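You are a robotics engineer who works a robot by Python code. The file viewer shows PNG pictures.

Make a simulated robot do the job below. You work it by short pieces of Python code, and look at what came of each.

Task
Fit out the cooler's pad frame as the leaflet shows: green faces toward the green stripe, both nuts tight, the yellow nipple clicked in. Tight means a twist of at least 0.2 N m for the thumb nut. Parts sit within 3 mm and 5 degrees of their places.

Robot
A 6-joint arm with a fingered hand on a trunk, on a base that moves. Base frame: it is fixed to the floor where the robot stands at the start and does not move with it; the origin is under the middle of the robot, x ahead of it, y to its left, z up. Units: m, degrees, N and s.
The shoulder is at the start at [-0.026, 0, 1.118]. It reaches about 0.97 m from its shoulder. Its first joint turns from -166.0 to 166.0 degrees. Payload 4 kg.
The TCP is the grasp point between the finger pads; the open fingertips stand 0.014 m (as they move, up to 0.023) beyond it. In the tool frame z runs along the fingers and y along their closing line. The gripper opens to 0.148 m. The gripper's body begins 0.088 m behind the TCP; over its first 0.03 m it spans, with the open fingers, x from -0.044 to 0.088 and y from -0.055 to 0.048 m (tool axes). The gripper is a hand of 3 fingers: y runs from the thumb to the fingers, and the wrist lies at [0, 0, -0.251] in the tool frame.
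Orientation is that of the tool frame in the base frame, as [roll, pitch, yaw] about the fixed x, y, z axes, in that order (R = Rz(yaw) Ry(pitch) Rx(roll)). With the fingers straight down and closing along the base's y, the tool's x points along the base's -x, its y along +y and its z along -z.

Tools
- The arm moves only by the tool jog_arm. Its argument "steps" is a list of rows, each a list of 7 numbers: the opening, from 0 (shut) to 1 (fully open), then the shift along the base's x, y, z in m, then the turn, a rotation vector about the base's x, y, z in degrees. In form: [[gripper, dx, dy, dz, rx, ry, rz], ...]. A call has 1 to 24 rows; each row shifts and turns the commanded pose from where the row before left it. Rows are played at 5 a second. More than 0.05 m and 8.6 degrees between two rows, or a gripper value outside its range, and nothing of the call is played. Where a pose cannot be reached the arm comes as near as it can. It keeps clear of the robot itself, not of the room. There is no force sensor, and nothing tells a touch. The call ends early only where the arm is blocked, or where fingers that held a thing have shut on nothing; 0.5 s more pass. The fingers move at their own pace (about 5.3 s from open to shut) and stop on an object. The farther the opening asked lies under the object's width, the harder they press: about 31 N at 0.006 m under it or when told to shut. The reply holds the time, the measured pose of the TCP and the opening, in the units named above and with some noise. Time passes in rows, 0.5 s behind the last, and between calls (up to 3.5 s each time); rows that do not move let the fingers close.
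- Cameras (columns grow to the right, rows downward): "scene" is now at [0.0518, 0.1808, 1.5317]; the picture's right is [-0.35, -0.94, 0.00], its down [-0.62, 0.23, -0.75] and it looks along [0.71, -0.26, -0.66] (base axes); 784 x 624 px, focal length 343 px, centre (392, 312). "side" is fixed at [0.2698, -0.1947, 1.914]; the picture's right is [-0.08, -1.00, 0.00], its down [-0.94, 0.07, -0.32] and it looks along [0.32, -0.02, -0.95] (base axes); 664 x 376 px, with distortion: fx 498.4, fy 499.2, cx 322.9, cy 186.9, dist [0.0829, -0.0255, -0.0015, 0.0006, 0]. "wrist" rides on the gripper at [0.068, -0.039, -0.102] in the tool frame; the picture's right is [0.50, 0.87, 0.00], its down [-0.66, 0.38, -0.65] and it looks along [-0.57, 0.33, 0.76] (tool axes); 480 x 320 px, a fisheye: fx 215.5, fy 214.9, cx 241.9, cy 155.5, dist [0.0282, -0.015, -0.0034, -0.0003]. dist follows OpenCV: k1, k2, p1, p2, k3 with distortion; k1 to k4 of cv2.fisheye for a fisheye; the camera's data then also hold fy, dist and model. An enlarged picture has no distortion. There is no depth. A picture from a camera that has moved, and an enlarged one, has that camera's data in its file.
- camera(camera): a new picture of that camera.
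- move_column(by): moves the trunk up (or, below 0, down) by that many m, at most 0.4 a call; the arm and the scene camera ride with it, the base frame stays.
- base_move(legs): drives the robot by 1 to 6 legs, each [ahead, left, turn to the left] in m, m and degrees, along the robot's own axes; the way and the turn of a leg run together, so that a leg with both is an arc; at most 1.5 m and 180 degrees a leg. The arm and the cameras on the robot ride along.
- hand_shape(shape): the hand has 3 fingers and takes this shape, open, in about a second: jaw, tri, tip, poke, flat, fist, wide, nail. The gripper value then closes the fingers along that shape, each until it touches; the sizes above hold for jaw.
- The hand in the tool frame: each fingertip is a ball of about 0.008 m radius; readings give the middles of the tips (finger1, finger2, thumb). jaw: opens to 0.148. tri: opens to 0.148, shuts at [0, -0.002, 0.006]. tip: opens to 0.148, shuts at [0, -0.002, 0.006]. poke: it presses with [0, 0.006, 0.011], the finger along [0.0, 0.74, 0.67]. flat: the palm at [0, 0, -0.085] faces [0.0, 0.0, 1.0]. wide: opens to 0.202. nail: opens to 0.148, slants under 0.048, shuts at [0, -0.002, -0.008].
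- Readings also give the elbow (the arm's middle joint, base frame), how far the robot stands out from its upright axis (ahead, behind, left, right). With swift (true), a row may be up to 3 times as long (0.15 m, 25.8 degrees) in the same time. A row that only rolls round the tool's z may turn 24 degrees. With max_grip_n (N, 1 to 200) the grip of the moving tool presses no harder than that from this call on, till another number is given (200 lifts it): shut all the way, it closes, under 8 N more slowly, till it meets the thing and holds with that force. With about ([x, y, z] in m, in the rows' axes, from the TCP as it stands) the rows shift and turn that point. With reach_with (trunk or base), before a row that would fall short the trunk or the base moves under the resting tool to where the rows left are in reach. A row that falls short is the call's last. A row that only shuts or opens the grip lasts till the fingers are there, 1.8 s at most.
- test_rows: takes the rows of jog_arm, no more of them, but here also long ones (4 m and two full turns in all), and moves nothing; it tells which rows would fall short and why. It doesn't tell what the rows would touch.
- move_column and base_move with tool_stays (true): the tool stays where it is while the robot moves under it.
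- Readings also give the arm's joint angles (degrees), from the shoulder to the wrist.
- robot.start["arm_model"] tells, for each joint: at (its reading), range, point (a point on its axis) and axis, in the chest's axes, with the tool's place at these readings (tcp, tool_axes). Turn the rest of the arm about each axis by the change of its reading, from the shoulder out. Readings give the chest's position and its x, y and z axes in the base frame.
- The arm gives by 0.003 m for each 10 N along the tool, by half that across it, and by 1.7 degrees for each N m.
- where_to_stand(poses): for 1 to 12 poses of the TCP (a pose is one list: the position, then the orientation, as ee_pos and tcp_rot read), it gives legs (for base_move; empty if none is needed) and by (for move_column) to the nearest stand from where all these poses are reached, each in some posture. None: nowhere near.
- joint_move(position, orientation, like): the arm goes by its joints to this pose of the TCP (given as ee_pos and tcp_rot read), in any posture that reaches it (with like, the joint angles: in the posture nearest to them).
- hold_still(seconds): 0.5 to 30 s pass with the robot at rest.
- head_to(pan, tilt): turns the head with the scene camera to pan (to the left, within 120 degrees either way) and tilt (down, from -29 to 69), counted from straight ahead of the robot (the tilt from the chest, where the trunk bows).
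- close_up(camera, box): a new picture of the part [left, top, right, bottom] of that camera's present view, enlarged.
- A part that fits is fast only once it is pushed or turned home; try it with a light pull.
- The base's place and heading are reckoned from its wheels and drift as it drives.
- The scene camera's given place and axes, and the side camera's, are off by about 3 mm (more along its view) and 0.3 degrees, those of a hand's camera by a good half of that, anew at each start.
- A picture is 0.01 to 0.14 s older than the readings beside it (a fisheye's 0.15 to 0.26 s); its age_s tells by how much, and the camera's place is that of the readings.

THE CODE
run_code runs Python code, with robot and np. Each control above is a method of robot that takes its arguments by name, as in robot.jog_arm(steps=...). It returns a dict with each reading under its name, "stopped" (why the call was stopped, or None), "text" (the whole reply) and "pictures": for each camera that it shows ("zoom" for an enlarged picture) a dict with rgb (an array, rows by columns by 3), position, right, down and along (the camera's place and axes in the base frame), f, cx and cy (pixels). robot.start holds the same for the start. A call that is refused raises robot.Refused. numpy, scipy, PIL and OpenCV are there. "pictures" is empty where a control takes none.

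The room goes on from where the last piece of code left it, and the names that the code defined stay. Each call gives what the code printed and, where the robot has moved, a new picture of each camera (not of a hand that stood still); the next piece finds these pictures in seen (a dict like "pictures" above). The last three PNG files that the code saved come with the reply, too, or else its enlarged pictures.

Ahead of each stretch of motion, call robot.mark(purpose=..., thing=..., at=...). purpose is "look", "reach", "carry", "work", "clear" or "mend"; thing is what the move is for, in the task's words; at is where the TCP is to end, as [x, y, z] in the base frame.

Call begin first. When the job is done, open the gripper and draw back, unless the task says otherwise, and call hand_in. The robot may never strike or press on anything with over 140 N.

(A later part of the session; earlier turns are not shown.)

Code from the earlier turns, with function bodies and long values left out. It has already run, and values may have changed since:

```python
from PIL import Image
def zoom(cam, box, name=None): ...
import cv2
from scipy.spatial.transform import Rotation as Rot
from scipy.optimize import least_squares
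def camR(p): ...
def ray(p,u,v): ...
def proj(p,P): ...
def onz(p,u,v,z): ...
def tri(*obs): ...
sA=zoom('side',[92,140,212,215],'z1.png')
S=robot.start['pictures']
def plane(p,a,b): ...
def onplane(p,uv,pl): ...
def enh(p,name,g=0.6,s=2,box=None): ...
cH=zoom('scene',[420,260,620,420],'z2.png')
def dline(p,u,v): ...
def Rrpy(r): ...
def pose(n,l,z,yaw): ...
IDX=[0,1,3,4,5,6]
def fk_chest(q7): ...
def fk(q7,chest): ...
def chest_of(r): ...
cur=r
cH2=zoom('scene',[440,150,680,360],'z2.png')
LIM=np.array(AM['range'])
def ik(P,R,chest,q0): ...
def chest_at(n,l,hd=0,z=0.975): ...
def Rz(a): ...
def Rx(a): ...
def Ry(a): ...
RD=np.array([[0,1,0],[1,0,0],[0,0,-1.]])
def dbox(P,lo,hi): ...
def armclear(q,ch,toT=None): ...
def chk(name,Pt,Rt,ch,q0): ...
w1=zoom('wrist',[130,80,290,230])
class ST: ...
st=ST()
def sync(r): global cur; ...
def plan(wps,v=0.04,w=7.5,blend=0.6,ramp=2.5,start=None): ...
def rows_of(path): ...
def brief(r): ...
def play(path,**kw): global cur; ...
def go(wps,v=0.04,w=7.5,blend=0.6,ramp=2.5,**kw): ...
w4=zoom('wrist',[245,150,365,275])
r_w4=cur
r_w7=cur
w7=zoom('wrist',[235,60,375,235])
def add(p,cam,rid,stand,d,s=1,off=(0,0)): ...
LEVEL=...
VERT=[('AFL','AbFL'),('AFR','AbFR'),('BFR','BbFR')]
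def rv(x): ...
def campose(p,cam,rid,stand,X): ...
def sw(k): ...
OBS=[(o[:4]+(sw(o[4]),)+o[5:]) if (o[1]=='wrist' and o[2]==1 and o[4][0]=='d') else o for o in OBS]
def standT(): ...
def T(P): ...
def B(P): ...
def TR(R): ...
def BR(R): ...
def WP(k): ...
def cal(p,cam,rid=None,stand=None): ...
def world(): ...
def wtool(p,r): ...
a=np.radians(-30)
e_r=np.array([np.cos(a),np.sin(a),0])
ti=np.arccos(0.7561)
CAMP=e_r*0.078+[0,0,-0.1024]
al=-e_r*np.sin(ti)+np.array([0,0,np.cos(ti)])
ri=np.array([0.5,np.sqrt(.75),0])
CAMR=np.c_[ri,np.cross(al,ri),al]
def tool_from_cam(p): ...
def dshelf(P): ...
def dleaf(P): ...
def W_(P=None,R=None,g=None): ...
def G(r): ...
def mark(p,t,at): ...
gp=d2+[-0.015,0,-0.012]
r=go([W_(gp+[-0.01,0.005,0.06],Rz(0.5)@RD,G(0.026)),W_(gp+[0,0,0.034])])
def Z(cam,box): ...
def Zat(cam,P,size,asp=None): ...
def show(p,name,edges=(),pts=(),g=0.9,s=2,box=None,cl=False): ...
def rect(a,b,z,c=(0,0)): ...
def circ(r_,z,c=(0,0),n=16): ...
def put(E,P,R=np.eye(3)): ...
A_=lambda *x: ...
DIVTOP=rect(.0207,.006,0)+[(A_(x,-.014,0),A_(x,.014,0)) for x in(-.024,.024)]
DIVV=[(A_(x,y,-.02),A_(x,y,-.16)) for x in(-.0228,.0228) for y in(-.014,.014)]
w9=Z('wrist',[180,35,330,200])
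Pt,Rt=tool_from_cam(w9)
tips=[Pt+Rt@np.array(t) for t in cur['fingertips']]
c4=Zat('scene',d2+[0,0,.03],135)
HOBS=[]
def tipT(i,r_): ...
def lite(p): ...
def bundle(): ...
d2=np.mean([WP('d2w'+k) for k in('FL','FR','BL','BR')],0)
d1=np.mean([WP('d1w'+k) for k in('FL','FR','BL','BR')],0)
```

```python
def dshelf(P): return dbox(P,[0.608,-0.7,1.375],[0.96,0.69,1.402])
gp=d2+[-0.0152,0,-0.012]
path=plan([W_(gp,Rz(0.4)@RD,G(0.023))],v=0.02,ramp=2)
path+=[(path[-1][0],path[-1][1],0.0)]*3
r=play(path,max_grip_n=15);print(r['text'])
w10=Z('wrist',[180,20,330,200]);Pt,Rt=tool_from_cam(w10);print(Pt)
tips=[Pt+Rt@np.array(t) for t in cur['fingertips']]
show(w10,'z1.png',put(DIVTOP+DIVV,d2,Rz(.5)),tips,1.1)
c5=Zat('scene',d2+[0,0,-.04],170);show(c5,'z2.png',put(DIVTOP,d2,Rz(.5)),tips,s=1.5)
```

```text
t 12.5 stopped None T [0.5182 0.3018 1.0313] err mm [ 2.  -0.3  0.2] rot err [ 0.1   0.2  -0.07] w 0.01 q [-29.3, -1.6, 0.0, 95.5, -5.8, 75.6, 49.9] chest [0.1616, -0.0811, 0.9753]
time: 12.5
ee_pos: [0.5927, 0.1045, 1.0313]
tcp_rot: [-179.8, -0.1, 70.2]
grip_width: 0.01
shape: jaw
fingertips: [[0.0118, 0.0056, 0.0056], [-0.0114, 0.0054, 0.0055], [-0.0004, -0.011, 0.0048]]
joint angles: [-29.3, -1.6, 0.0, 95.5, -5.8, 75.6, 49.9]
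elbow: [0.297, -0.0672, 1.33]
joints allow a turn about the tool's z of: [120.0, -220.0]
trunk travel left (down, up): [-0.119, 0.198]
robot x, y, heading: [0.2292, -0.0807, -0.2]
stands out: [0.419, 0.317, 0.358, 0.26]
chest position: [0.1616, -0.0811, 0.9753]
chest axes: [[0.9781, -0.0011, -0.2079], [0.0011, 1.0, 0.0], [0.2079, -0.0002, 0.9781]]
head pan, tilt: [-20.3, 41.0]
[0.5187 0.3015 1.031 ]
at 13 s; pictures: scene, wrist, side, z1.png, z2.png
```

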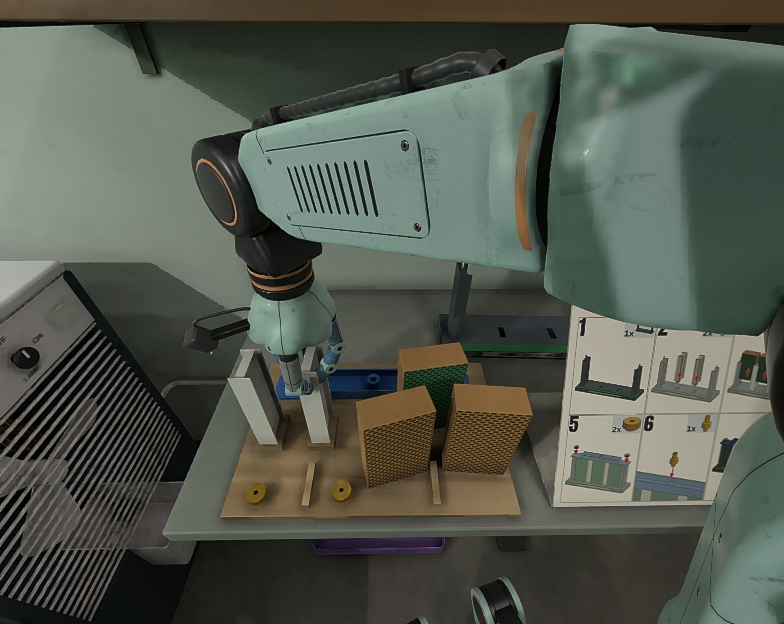

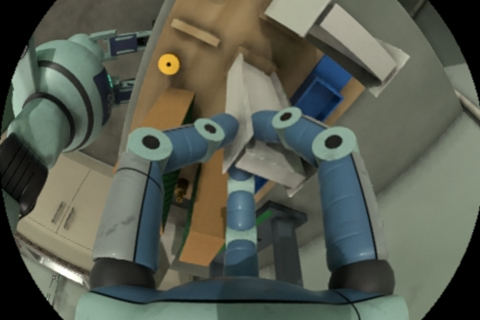

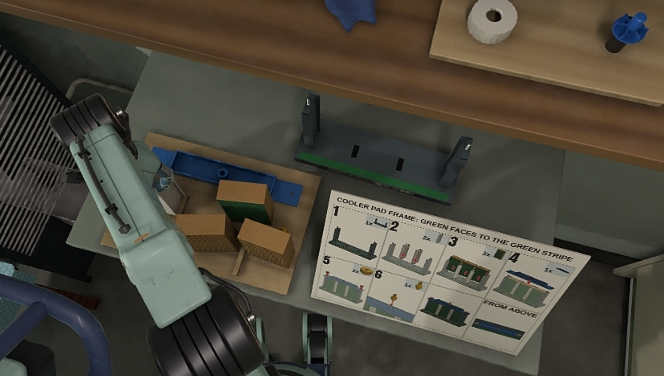

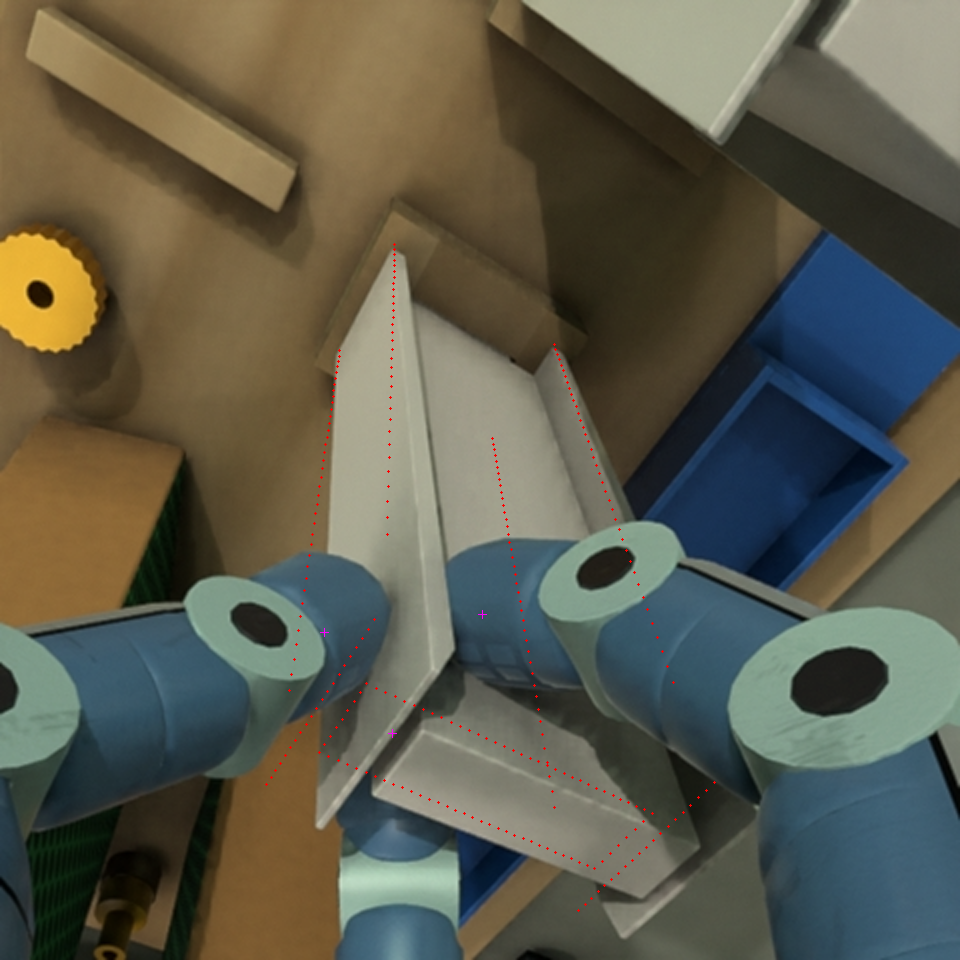

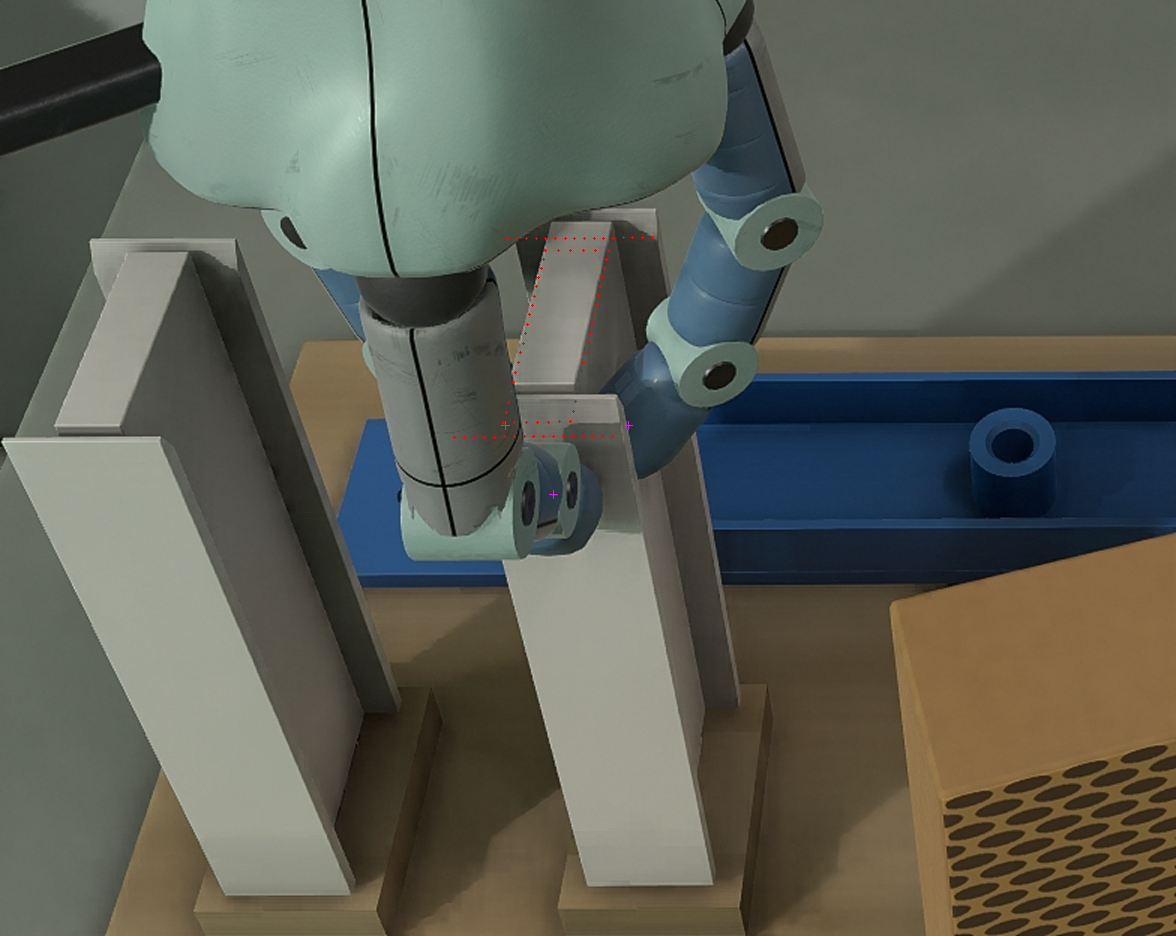

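```python
def checkpath(path,every=1,ch=None,q=None,extra=None):
    ch=ch or chest_of(cur);q=np.array(cur['joint angles'] if q is None else q,float)
    for i,(P,R,g) in enumerate(path):
        q,e=ik(P,R,ch,q);ok=((q>=LIM[:,0])&(q<=LIM[:,1])).all() and e<1e-3
        if i%every==0 or not ok or i==len(path)-1:
            Pt,Rt=T(P),TR(R);hp=[(A_(.078,-.045,-.11),.024),(A_(0,0,-.11),.056),(A_(0,0,-.17),.04)]
            print(i,Pt.round(3),q[IDX].round(0),'ok' if ok else 'BAD',[float(x) for x in armclear(q,ch)],'hand',round(min(min(dleaf(Pt+Rt@c)[0],dshelf(Pt+Rt@c)[0])-r_ for c,r_ in hp),3),extra(Pt,Rt,g) if extra else '')
    return q
FA=-1.68;RF=Rz(FA)
slotL=A_(.7573,-.0372,.880);slotR=A_(.7542,-.1413,.880)
g0=T(st.P)
p1=plan([W_(g0+[-.006,0,.002]),W_(g0+[-.006,0,.033])],v=.012,ramp=1.5,blend=.3)
p2=plan([W_([.60,.29,1.064]),W_([.668,.25,1.064]),W_([.675,.17,1.051]),W_([.675,.02,1.051],RF@RD),W_([.725,-.06,1.051]),W_(slotR*[1,1,0]+[-.02,0.0006,1.051])],v=.035,start=p1[-1])
checkpath(p1+p2)
print('trough wall top',tri((cal(sA,'side'),451,50),(cal(w9['raw'],'wrist',4),454,169.5)))
```

```text
0 [0.513 0.302 1.033] [-30.  -2.  96.  -6.  76.  51.] ok [0.079, 0.139, 0.281] hand 0.157 
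1 [0.51  0.302 1.04 ] [-31.  -2.  95.  -6.  77.  51.] ok [0.076, 0.141, 0.284] hand 0.152 
2 [0.51  0.302 1.051] [-31.  -2.  93.  -6.  79.  51.] ok [0.069, 0.141, 0.287] hand 0.143 
3 [0.51  0.302 1.061] [-31.  -3.  92.  -6.  80.  51.] ok [0.063, 0.141, 0.29] hand 0.134 
4 [0.51  0.302 1.064] [-31.  -3.  91.  -6.  81.  51.] ok [0.061, 0.142, 0.291] hand 0.131 
5 [0.517 0.301 1.064] [-30.  -2.  91.  -6.  81.  50.] ok [0.055, 0.135, 0.289] hand 0.127 
6 [0.539 0.298 1.064] [-27.  -0.  88.  -6.  82.  47.] ok [0.039, 0.116, 0.282] hand 0.117 
7 [0.572 0.294 1.064] [-24.   3.  83.  -5.  83.  43.] ok [0.024, 0.086, 0.271] hand 0.106 
8 [0.605 0.285 1.064] [-20.   6.  79.  -4.  84.  39.] ok [0.021, 0.055, 0.259] hand 0.101 
9 [0.635 0.269 1.064] [-15.   9.  75.  -3.  85.  35.] ok [0.018, 0.028, 0.245] hand 0.101 
10 [0.66  0.248 1.063] [-11.  10.  72.  -2.  86.  31.] ok [0.019, 0.011, 0.232] hand 0.102 
11 [0.67  0.218 1.059] [-7.  9. 74. -2. 85. 27.] ok [0.02, 0.013, 0.219] hand 0.106 
12 [0.674 0.184 1.054] [-3.  7. 78. -1. 83. 23.] ok [0.023, 0.015, 0.204] hand 0.111 
13 [0.675 0.149 1.051] [ 2.  6. 81.  0. 82. 18.] ok [0.024, 0.016, 0.19] hand 0.114 
14 [0.675 0.114 1.051] [ 6.  4. 83.  1. 81. 14.] ok [0.024, 0.015, 0.177] hand 0.114 
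15 [0.675 0.079 1.051] [11.  3. 85.  2. 80. 10.] ok [0.024, 0.015, 0.165] hand 0.086 
16 [0.676 0.045 1.051] [16.  2. 86.  3. 80.  5.] ok [0.023, 0.015, 0.156] hand 0.063 
17 [0.683 0.012 1.051] [21.  3. 85.  4. 81.  1.] ok [0.023, 0.013, 0.152] hand 0.053 
18 [ 0.699 -0.018  1.051] [25.  6. 81.  5. 82. -3.] ok [0.022, 0.013, 0.153] hand 0.062 
19 [ 0.716 -0.049  1.051] [29.  9. 77.  6. 83. -7.] ok [0.022, 0.013, 0.152] hand 0.078 
20 [ 0.727 -0.081  1.051] [ 32.  12.  73.   6.  84. -11.] ok [0.023, 0.014, 0.151] hand 0.083 
21 [ 0.731 -0.114  1.051] [ 36.  14.  71.   7.  85. -14.] ok [0.025, 0.015, 0.149] hand 0.084 
22 [ 0.733 -0.134  1.051] [ 38.  16.  69.   7.  86. -17.] ok [0.026, 0.017, 0.148] hand 0.086 
23 [ 0.734 -0.141  1.051] [ 39.  16.  68.   8.  86. -17.] ok [0.026, 0.017, 0.147] hand 0.087 
trough wall top (array([0.6464, 0.341 , 0.8925]), [0.1, 0.1])
at 13 s; pictures: none, as the robot has not moved
```

```python
mark('carry','divider',slotR*[1,1,0]+[-.02,0,1.027])
r=play(p1,max_grip_n=22);print(r['fingertips'])
w11=Z('wrist',[180,20,330,200]);show(w11,'z1.png',g=1.1)
c6=Zat('scene',d2+[0,0,-.02],190);show(c6,'z2.png',s=1.5)
w12=Z('wrist',[215,30,295,110]);show(w12,'z3.png',g=1.1)
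```

```text
t 14.0 stopped None T [0.5126 0.3014 1.0635] err mm [ 2.4 -0.7 -0.6] rot err [ 0.2   0.2  -0.07] w 0.0099 q [-30.6, -2.7, 0.0, 91.6, -5.9, 80.8, 50.7] chest [0.1616, -0.0811, 0.9753]
[[0.0107, 0.0062, 0.0048], [-0.0114, 0.0054, 0.0055], [0.0005, -0.0104, 0.0056]]
at 14 s; pictures: scene, wrist, side, z1.png, z2.png, z3.png
```

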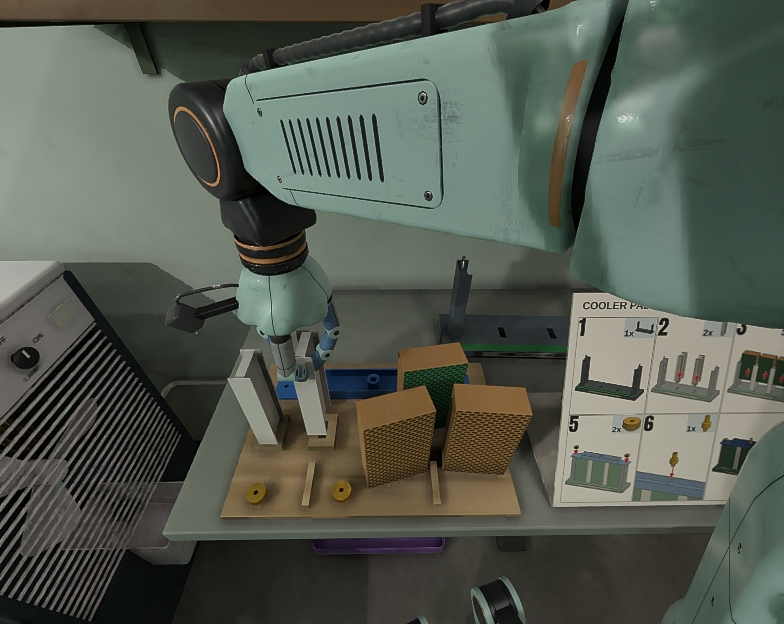

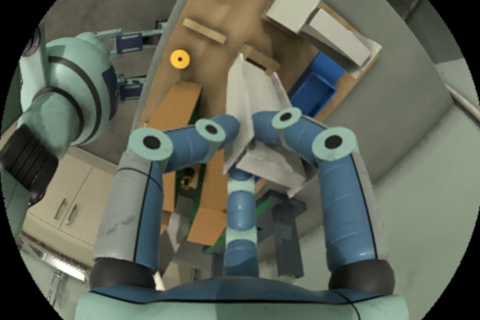

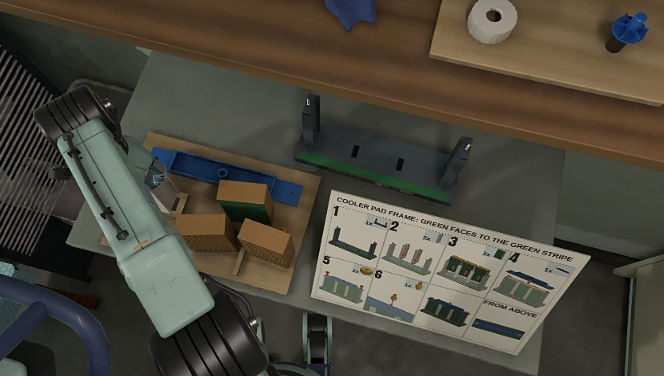

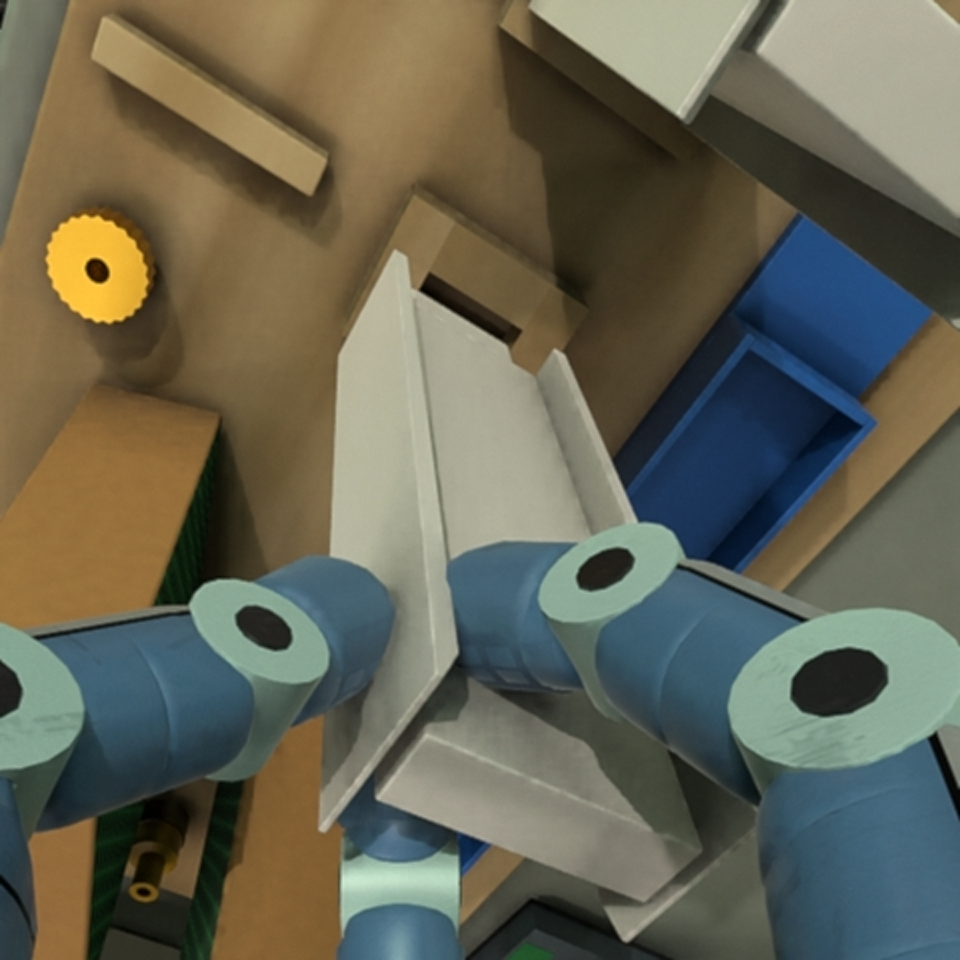

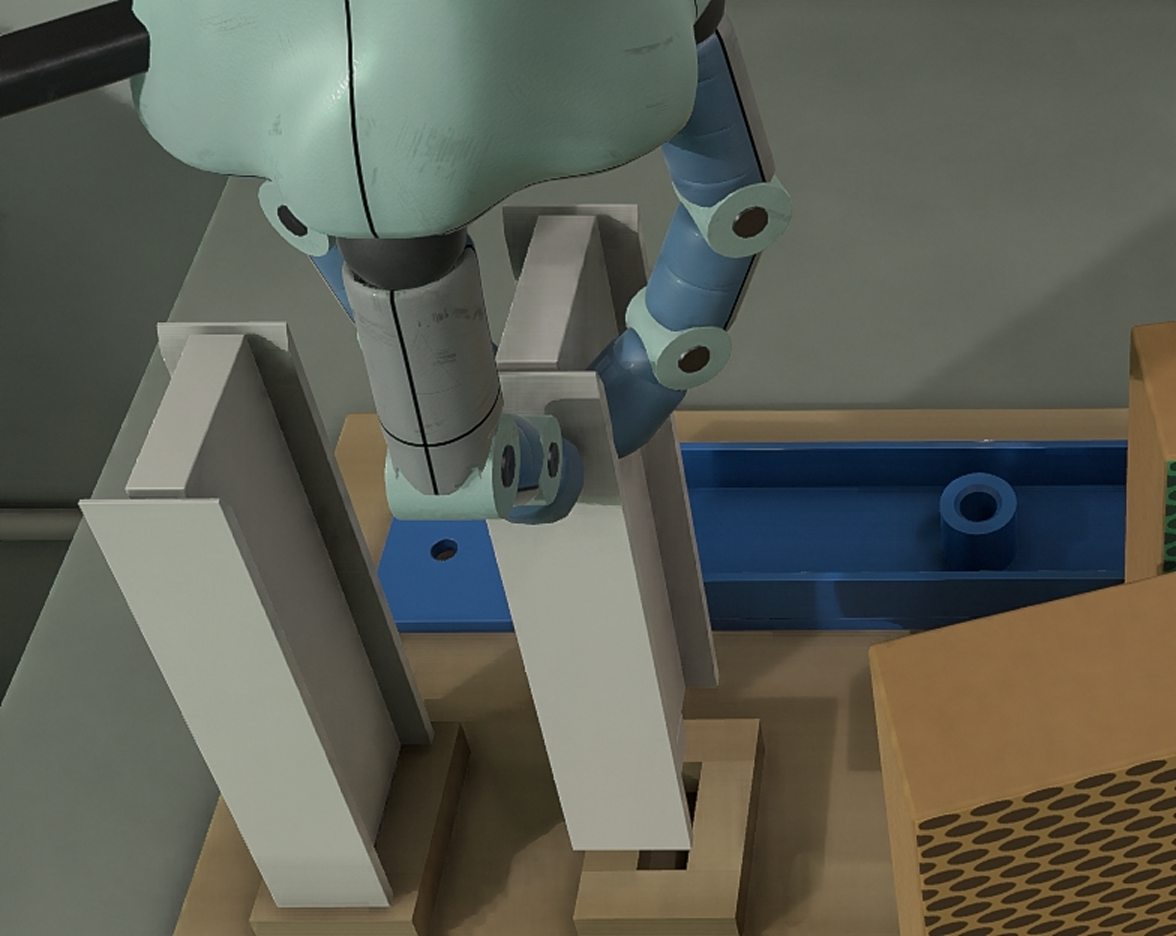

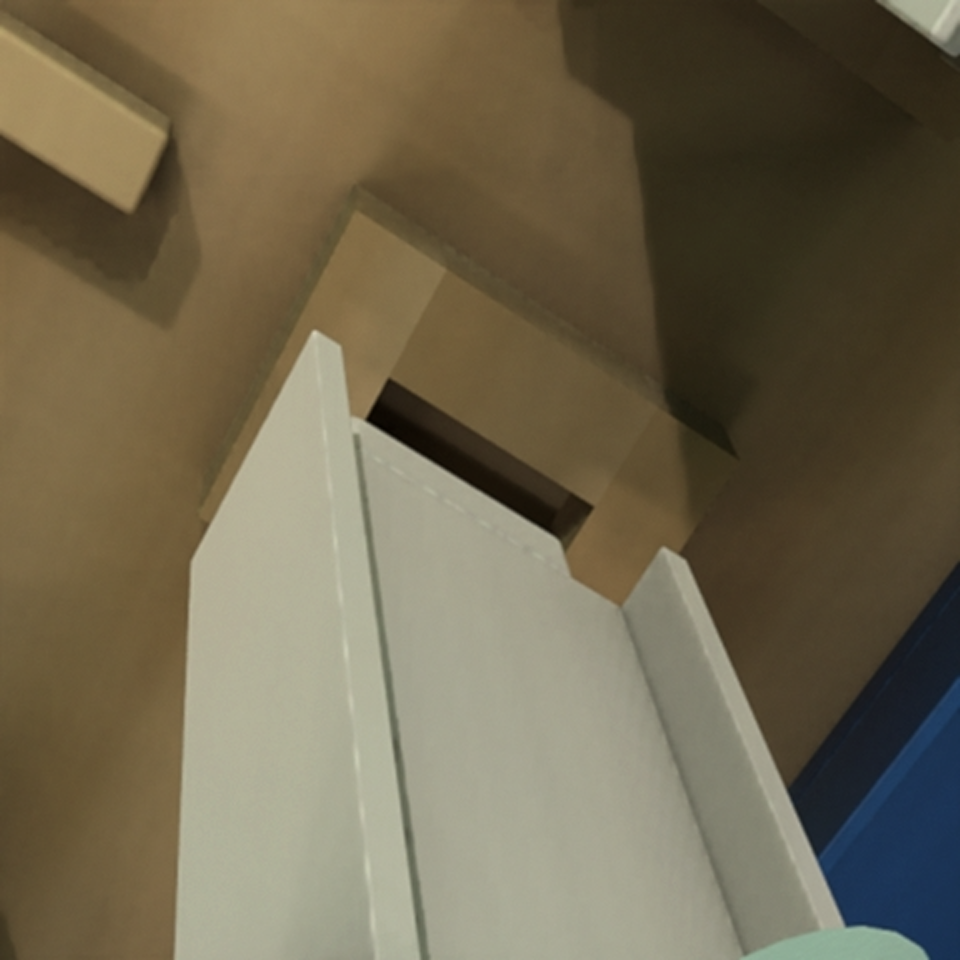

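```python
def fitpose(obs,P0,R0,prior=None):
    """obs: (picture, model point, u, v, scale of the shown picture)"""
    def f(x):
        R=rv(x[3:])@R0;res=[]
        for p,m,u,v,s_ in obs:
            o,d=ray(p,(u+.5)/s_,(v+.5)/s_);res+=list(np.cross(R@np.array(m)+P0+x[:3]-o,d)*1000)
        if prior is not None: res+=list(x/np.array(prior)*.3)
        return np.array(res)
    s=least_squares(f,np.zeros(6),x_scale=.001);print('res mm',np.linalg.norm(s.fun[:3*len(obs)].reshape(-1,3),axis=1).round(1))
    return P0+s.x[:3],rv(s.x[3:])@R0
def ang(R): return Rot.from_matrix(R).as_rotvec(degrees=True).round(2)
DM={'wFL':(-.0207,.0059,0),'wFR':(-.0207,-.0059,0),'wBL':(.0207,.0059,0),'wBR':(.0207,-.0059,0),'fFL':(-.024,.014,0),'fFR':(-.024,-.014,0),'fBL':(.024,.014,0),'fBR':(.024,-.014,0),
'bFL':(-.024,.014,-.16),'bFR':(-.024,-.014,-.16),'bBL':(.024,.014,-.16),'bBR':(.024,-.014,-.16),'iBL':(.021,.006,-.16),'tBL':(.015,.006,-.16)}
def O(p,M,d,s=2): return [(p,M[k],u,v,s) for k,(u,v) in d.items()]
ow=O(w11,DM,{'wFL':(428,729),'wFR':(376,793),'wBR':(649,901),'wBL':(702,848),'fFR':(320,829),'fFL':(442,671),'fBR':(627,941)})+O(w12,DM,{'bFL':(315,329),'bFR':(191,562),'bBL':(686,560),'iBL':(622,604),'tBL':(570,576)})
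oc=O(c6,DM,{'wBL':(539,216),'wBR':(595,216),'wFR':(558,362),'fBL':(502,205),'fBR':(637,204),'fFR':(596,373),'bFL':(574,849),'bFR':(692,850)},1.5)
Pt,Rt=tool_from_cam(w11);print(Pt,ang(Rt@RD.T))
for ob in (ow,oc,ow+oc):
    Po,Ro=fitpose(ob,d2+[0,0,.033],np.eye(3));print(Po,ang(Ro),'bottom',Po+Ro@[0,0,-.16],'rel',Po-Pt)
print('tenon corner',(onplane(w12,(559/2,538/2),(Po+Ro@[0,.005,0],Ro[:,1]))-Po)@Ro)
```

```text
[0.5116 0.3016 1.0629] [0.23 0.26 0.4 ]
res mm [0.1 0.4 0.4 0.4 0.1 0.3 0.1 0.2 0.1 0.6 0.3 0.8]
[0.5319 0.303  1.0789] [-0.11  2.45  0.13] bottom [0.5251 0.3027 0.919 ] rel [0.0203 0.0014 0.0159]
res mm [0.2 0.1 0.3 0.  0.3 0.2 0.2 0.2]
[0.532  0.3016 1.0785] [0.11 2.42 0.34] bottom [0.5253 0.3019 0.9186] rel [0.0204 0.     0.0155]
res mm [0.4 0.6 0.7 0.1 0.4 0.1 0.4 0.2 0.4 0.6 0.4 0.9 0.3 0.1 0.4 0.2 0.4 0.1 0.4 0.2]
[0.5327 0.302  1.0777] [0.12 2.59 0.31] bottom [0.5255 0.3023 0.9179] rel [0.0211 0.0004 0.0147]
tenon corner [ 0.0156  0.005  -0.1769]
at 14 s; pictures: none, as the robot has not moved
```

```python
def hold(Po,Ro):
    Pc,Rc=T(st.P),TR(st.R);st.hP=Rc.T@(Po-Pc);st.hR=Rc.T@Ro
def tcp_for(Po,Ro):
    Rc=Ro@st.hR.T;return np.array(Po,float)-Rc@st.hP,Rc
def WO(Po,Ro,g=None): return W_(*tcp_for(Po,Ro),g)
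hold(A_(.5322,.302,1.0783),rv(np.radians([0.08,2.45,0.3])))
I3=np.eye(3)
p2=plan([WO([.62,.29,1.077],I3),WO([.688,.25,1.076],I3),WO([.695,.17,1.065],I3),WO([.695,.02,1.065],RF),WO([.745,-.06,1.064],RF),WO(slotR+[0,0,.18],RF)],v=.035)
checkpath(p2,3)
r=play(p2)
SLOT=rect(.0153,.0063,0)
Po=slotR+[0,0,.18]
w13=Z('wrist',[215,30,295,110]);show(w13,'z1.png',put(SLOT,slotR,RF),g=.8)
w14=Z('wrist',[150,0,350,200]);show(w14,'z2.png',put(SLOT,slotL,RF),g=.8)
c7=Zat('scene',slotR+[0,.08,.09],160);show(c7,'z3.png',put(SLOT,slotR,RF)+put(SLOT,slotL,RF)+put(DIVTOP,Po,RF),s=1.5,g=.7)
```

```text
0 [0.517 0.301 1.064] [-30.  -2.  91.  -6.  81.  50.] ok [0.056, 0.136, 0.289] hand 0.128 
3 [0.604 0.285 1.062] [-20.   5.  81.  -6.  81.  41.] ok [0.025, 0.066, 0.262] hand 0.104 
6 [0.669 0.217 1.056] [-8.  7. 77. -3. 81. 28.] ok [0.022, 0.016, 0.221] hand 0.109 
9 [0.674 0.114 1.05 ] [ 6.  2. 86.  0. 78. 15.] ok [0.025, 0.018, 0.177] hand 0.11 
12 [0.682 0.012 1.05 ] [21.  1. 88.  4. 77.  1.] ok [0.025, 0.015, 0.15] hand 0.048 
15 [ 0.725 -0.081  1.048] [ 33.  10.  77.   7.  80. -11.] ok [0.025, 0.015, 0.149] hand 0.075 
18 [ 0.733 -0.14   1.045] [ 39.  14.  73.   8.  82. -18.] ok [0.028, 0.019, 0.145] hand 0.078 
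t 18.3 stopped None T [ 0.7353 -0.1409  1.0444] err mm [ 2.4 -0.5 -0.5] rot err [-0.01 -0.15  0.21] w 0.0096 q [39.6, 14.5, 0.0, 72.2, 8.4, 81.6, -18.3] chest [0.1616, -0.0811, 0.9753]
at 18 s; pictures: scene, wrist, side, z1.png, z2.png, z3.png
```

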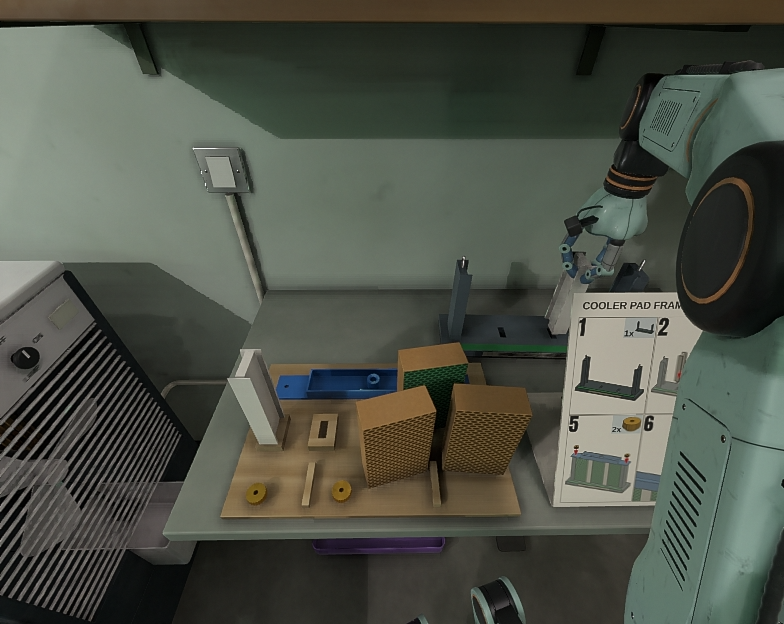

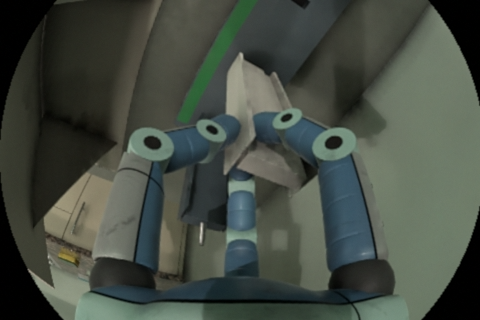

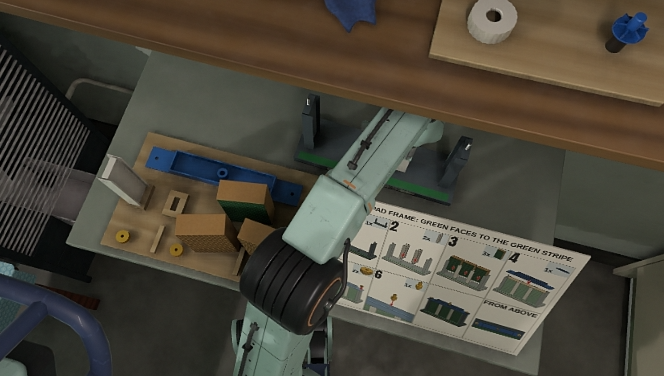

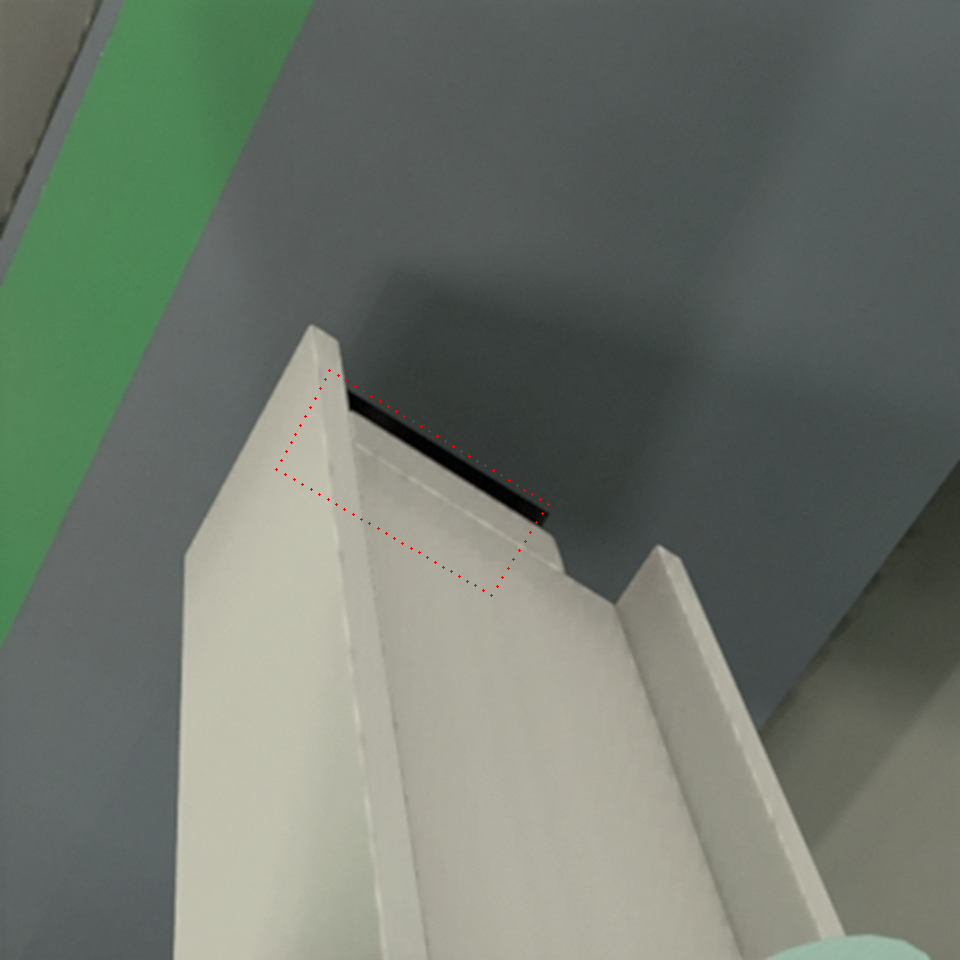

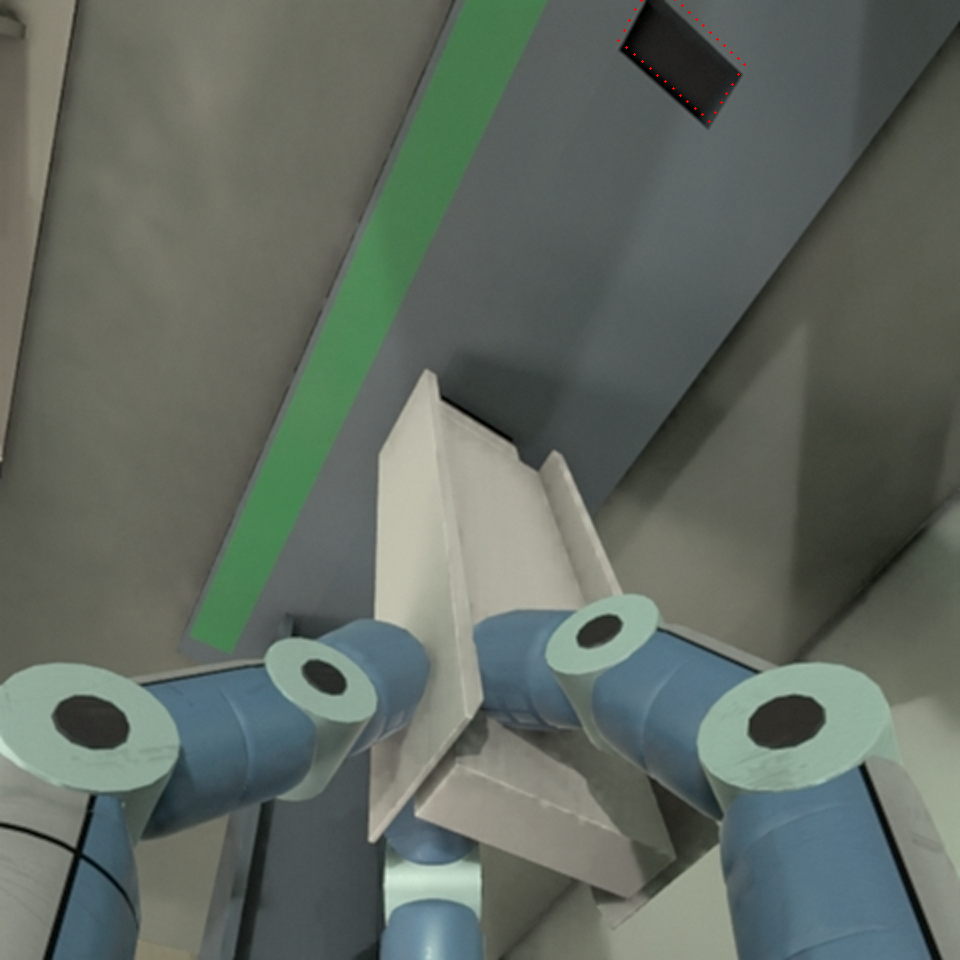

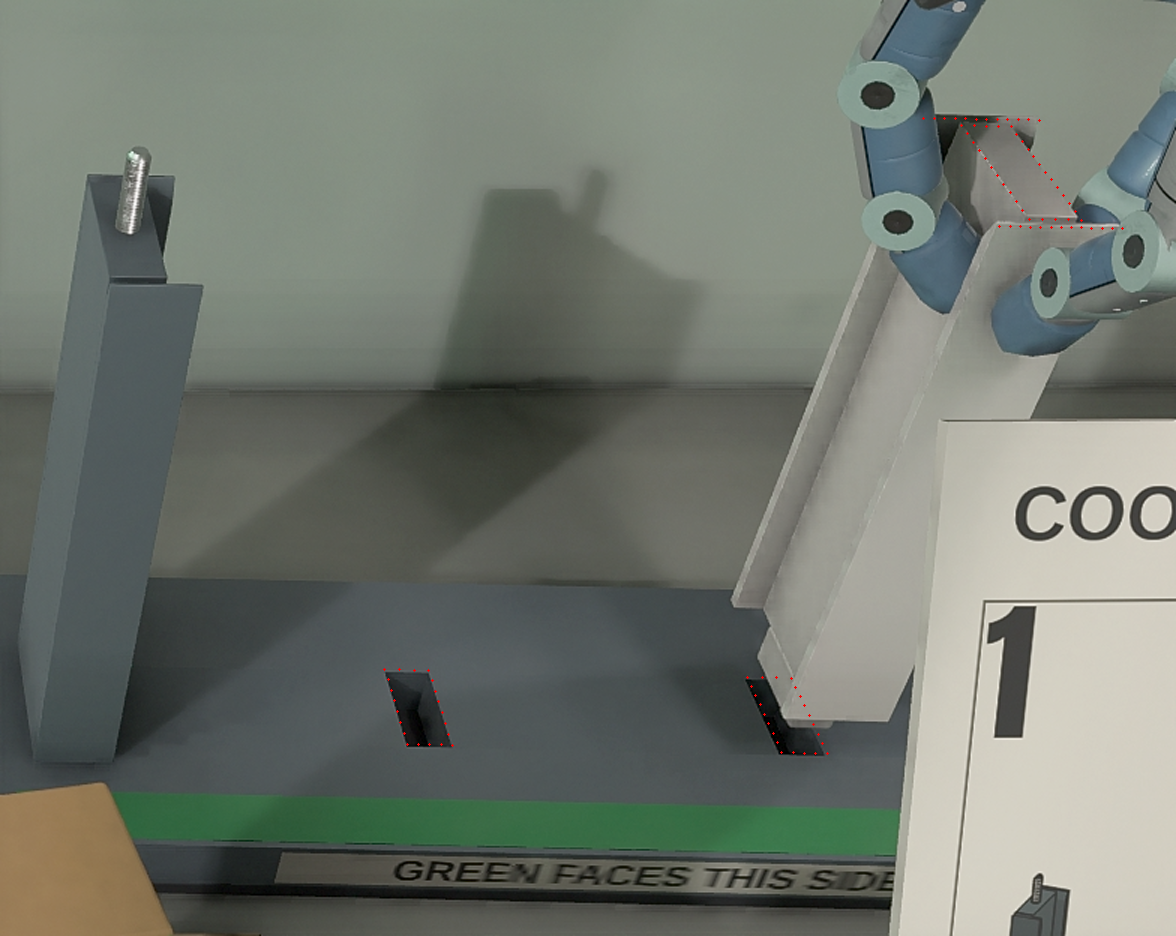

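```python
ow=O(w14,DM,{'wFL':(458,761),'wFR':(414,817),'wBR':(631,897),'wBL':(676,855),'fFR':(369,842),'fFL':(469,716),'fBR':(610,928)})+O(w13,DM,{'bFL':(311,324),'bFR':(185,555),'bBL':(682,559),'iBL':(615,602),'tBL':(565,573)})
oc=O(c7,DM,{'bFL':(792,718),'bFR':(889,721),'bBL':(732,601),'fBR':(1035,117),'fFL':(996,224),'wFR':(1076,217),'wFL':(1025,215),'wBL':(962,123)},1.5)
for ob in (ow,oc,ow+oc):
    Po,Ro=fitpose(ob,slotR+[0,0,.18],RF);print(Po,ang(Ro),'bottom',Po+Ro@[0,0,-.172])
print('slot BL corner',tri((w13,550/2,514/2),(c7,746/1.5,679/1.5)),slotR+RF@[.0153,.0063,0])
print('tenon BL top',tri((w13,565/2,573/2),(c7,769/1.5,625/1.5)),'bot',tri((w13,553/2,535/2),(c7,758/1.5,656/1.5)))
print('flange bFL',tri((w13,311/2,324/2),(c7,792/1.5,718/1.5)),'bBL',tri((w13,682/2,559/2),(c7,732/1.5,601/1.5)),'bFR',tri((w13,185/2,555/2),(c7,889/1.5,721/1.5)))
c8=Z('scene',[560,0,770,130]);show(c8,'z1.png',g=.5,s=1.5)
c9=Z('scene',[0,0,200,130]);show(c9,'z2.png',g=.5,s=1.5)
print(c8['position'])
```

```text
res mm [0.3 0.3 0.5 0.2 0.2 0.3 0.4 0.2 0.2 0.9 0.2 0.7]
[ 0.7554 -0.1413  1.0607] [-0.09  0.1  -2.34] bottom [ 0.7551 -0.1415  0.8887]
res mm [1.  0.7 0.4 0.2 0.2 0.3 0.3 0.7]
[ 0.7579 -0.1428  1.0584] [-0.29  0.15 -1.65] bottom [ 0.7574 -0.1436  0.8864]
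res mm [0.2 0.5 0.5 0.1 0.4 0.4 0.5 0.2 0.5 1.  0.3 0.7 1.5 0.3 0.2 0.6 0.5 0.6 0.4 0.5]
[ 0.7556 -0.1414  1.0602] [-0.17  0.1  -1.99] bottom [ 0.7553 -0.1419  0.8882]
slot BL corner (array([ 0.7713, -0.1366,  0.8777]), [0.3, 0.3]) [ 0.7697 -0.1355  0.88  ]
tenon BL top (array([ 0.7699, -0.136 ,  0.9001]), [0.3, 0.3]) bot (array([ 0.7697, -0.1361,  0.8883]), [0.1, 0.1])
flange bFL (array([ 0.7312, -0.1272,  0.9015]), [0.7, 0.7]) bBL (array([ 0.7809, -0.1289,  0.8996]), [0.1, 0.1]) bFR (array([ 0.7304, -0.1543,  0.9009]), [0.1, 0.1])
[0.2414 0.1951 1.3802]
at 18 s; pictures: z1.png, z2.png
```

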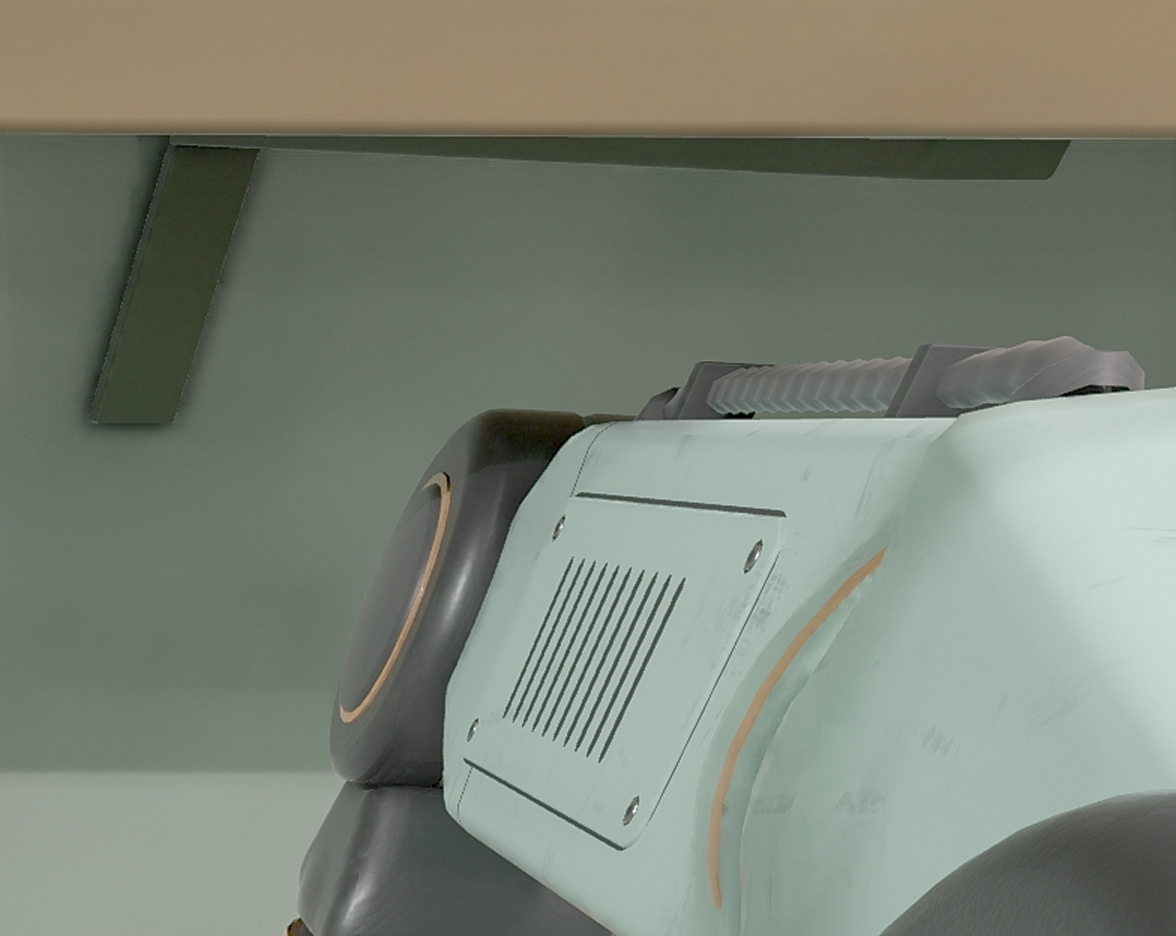

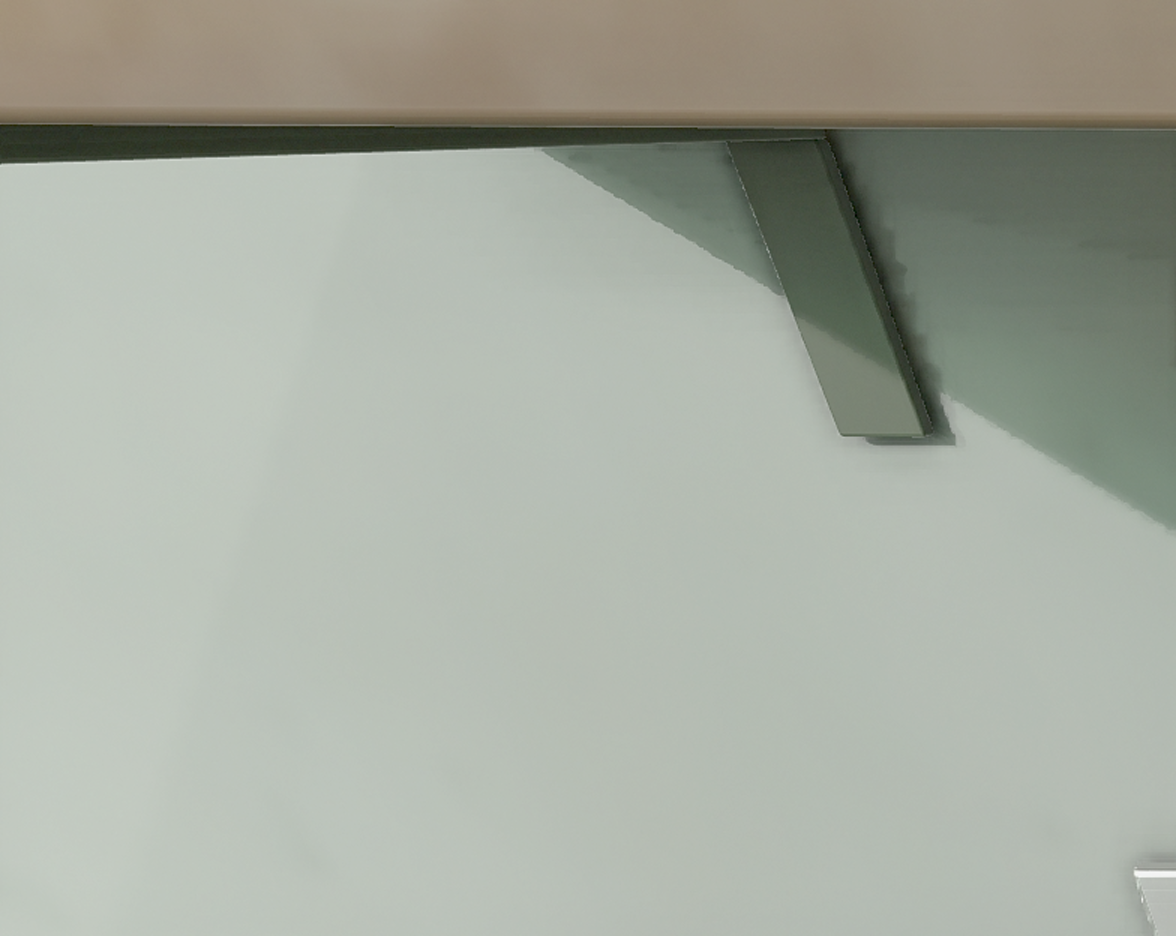

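```python
wall=(A_(.93,0,0),A_(1,0,0))
print([onplane(c8,(u/1.5,v/1.5),wall) for u,v in[(176,147),(260,149),(95,423)]])
lb=onplane(c8,(176/1.5,147/1.5),wall)[1]
print([onplane(c8,(u/1.5,v/1.5),(A_(0,lb,0),A_(0,1,0))) for u,v in[(920,178),(940,141)]])
print('shelf edge',onplane(c8,(400,137/1.5),(A_(.611,0,0),A_(1,0,0))))
def rel(d,R=None,g=None): return W_(T(st.P)+np.array(d,float),None if R is None else R@TR(st.R),g)
r=go([rel([.0007,-.0007,-.008],Rz(.25))],v=.005,ramp=1)
w13=Z('wrist',[215,30,295,110]);show(w13,'z1.png',g=.8)
c7=Zat('scene',slotR+[0,.01,.03],130);show(c7,'z2.png',s=3,g=.7,box=(240,220,560,480))
```

```text
[array([ 0.93  , -0.1137,  1.3694]), array([ 0.93  , -0.1371,  1.369 ]), array([ 0.93  , -0.1138,  1.3064])]
[array([ 0.6516, -0.1137,  1.3702]), array([ 0.6512, -0.1137,  1.3749])]
shelf edge [ 0.611  -0.0329  1.3757]
t 19.2 stopped None T [ 0.7349 -0.141   1.0376] err mm [1.3 0.2 0.7] rot err [-0.11 -0.15 -0.04] w 0.0096 q [39.4, 14.5, 0.0, 73.4, 8.3, 80.4, -18.3] chest [0.1616, -0.0811, 0.9753]
at 19 s; pictures: scene, wrist, side, z1.png, z2.png
```

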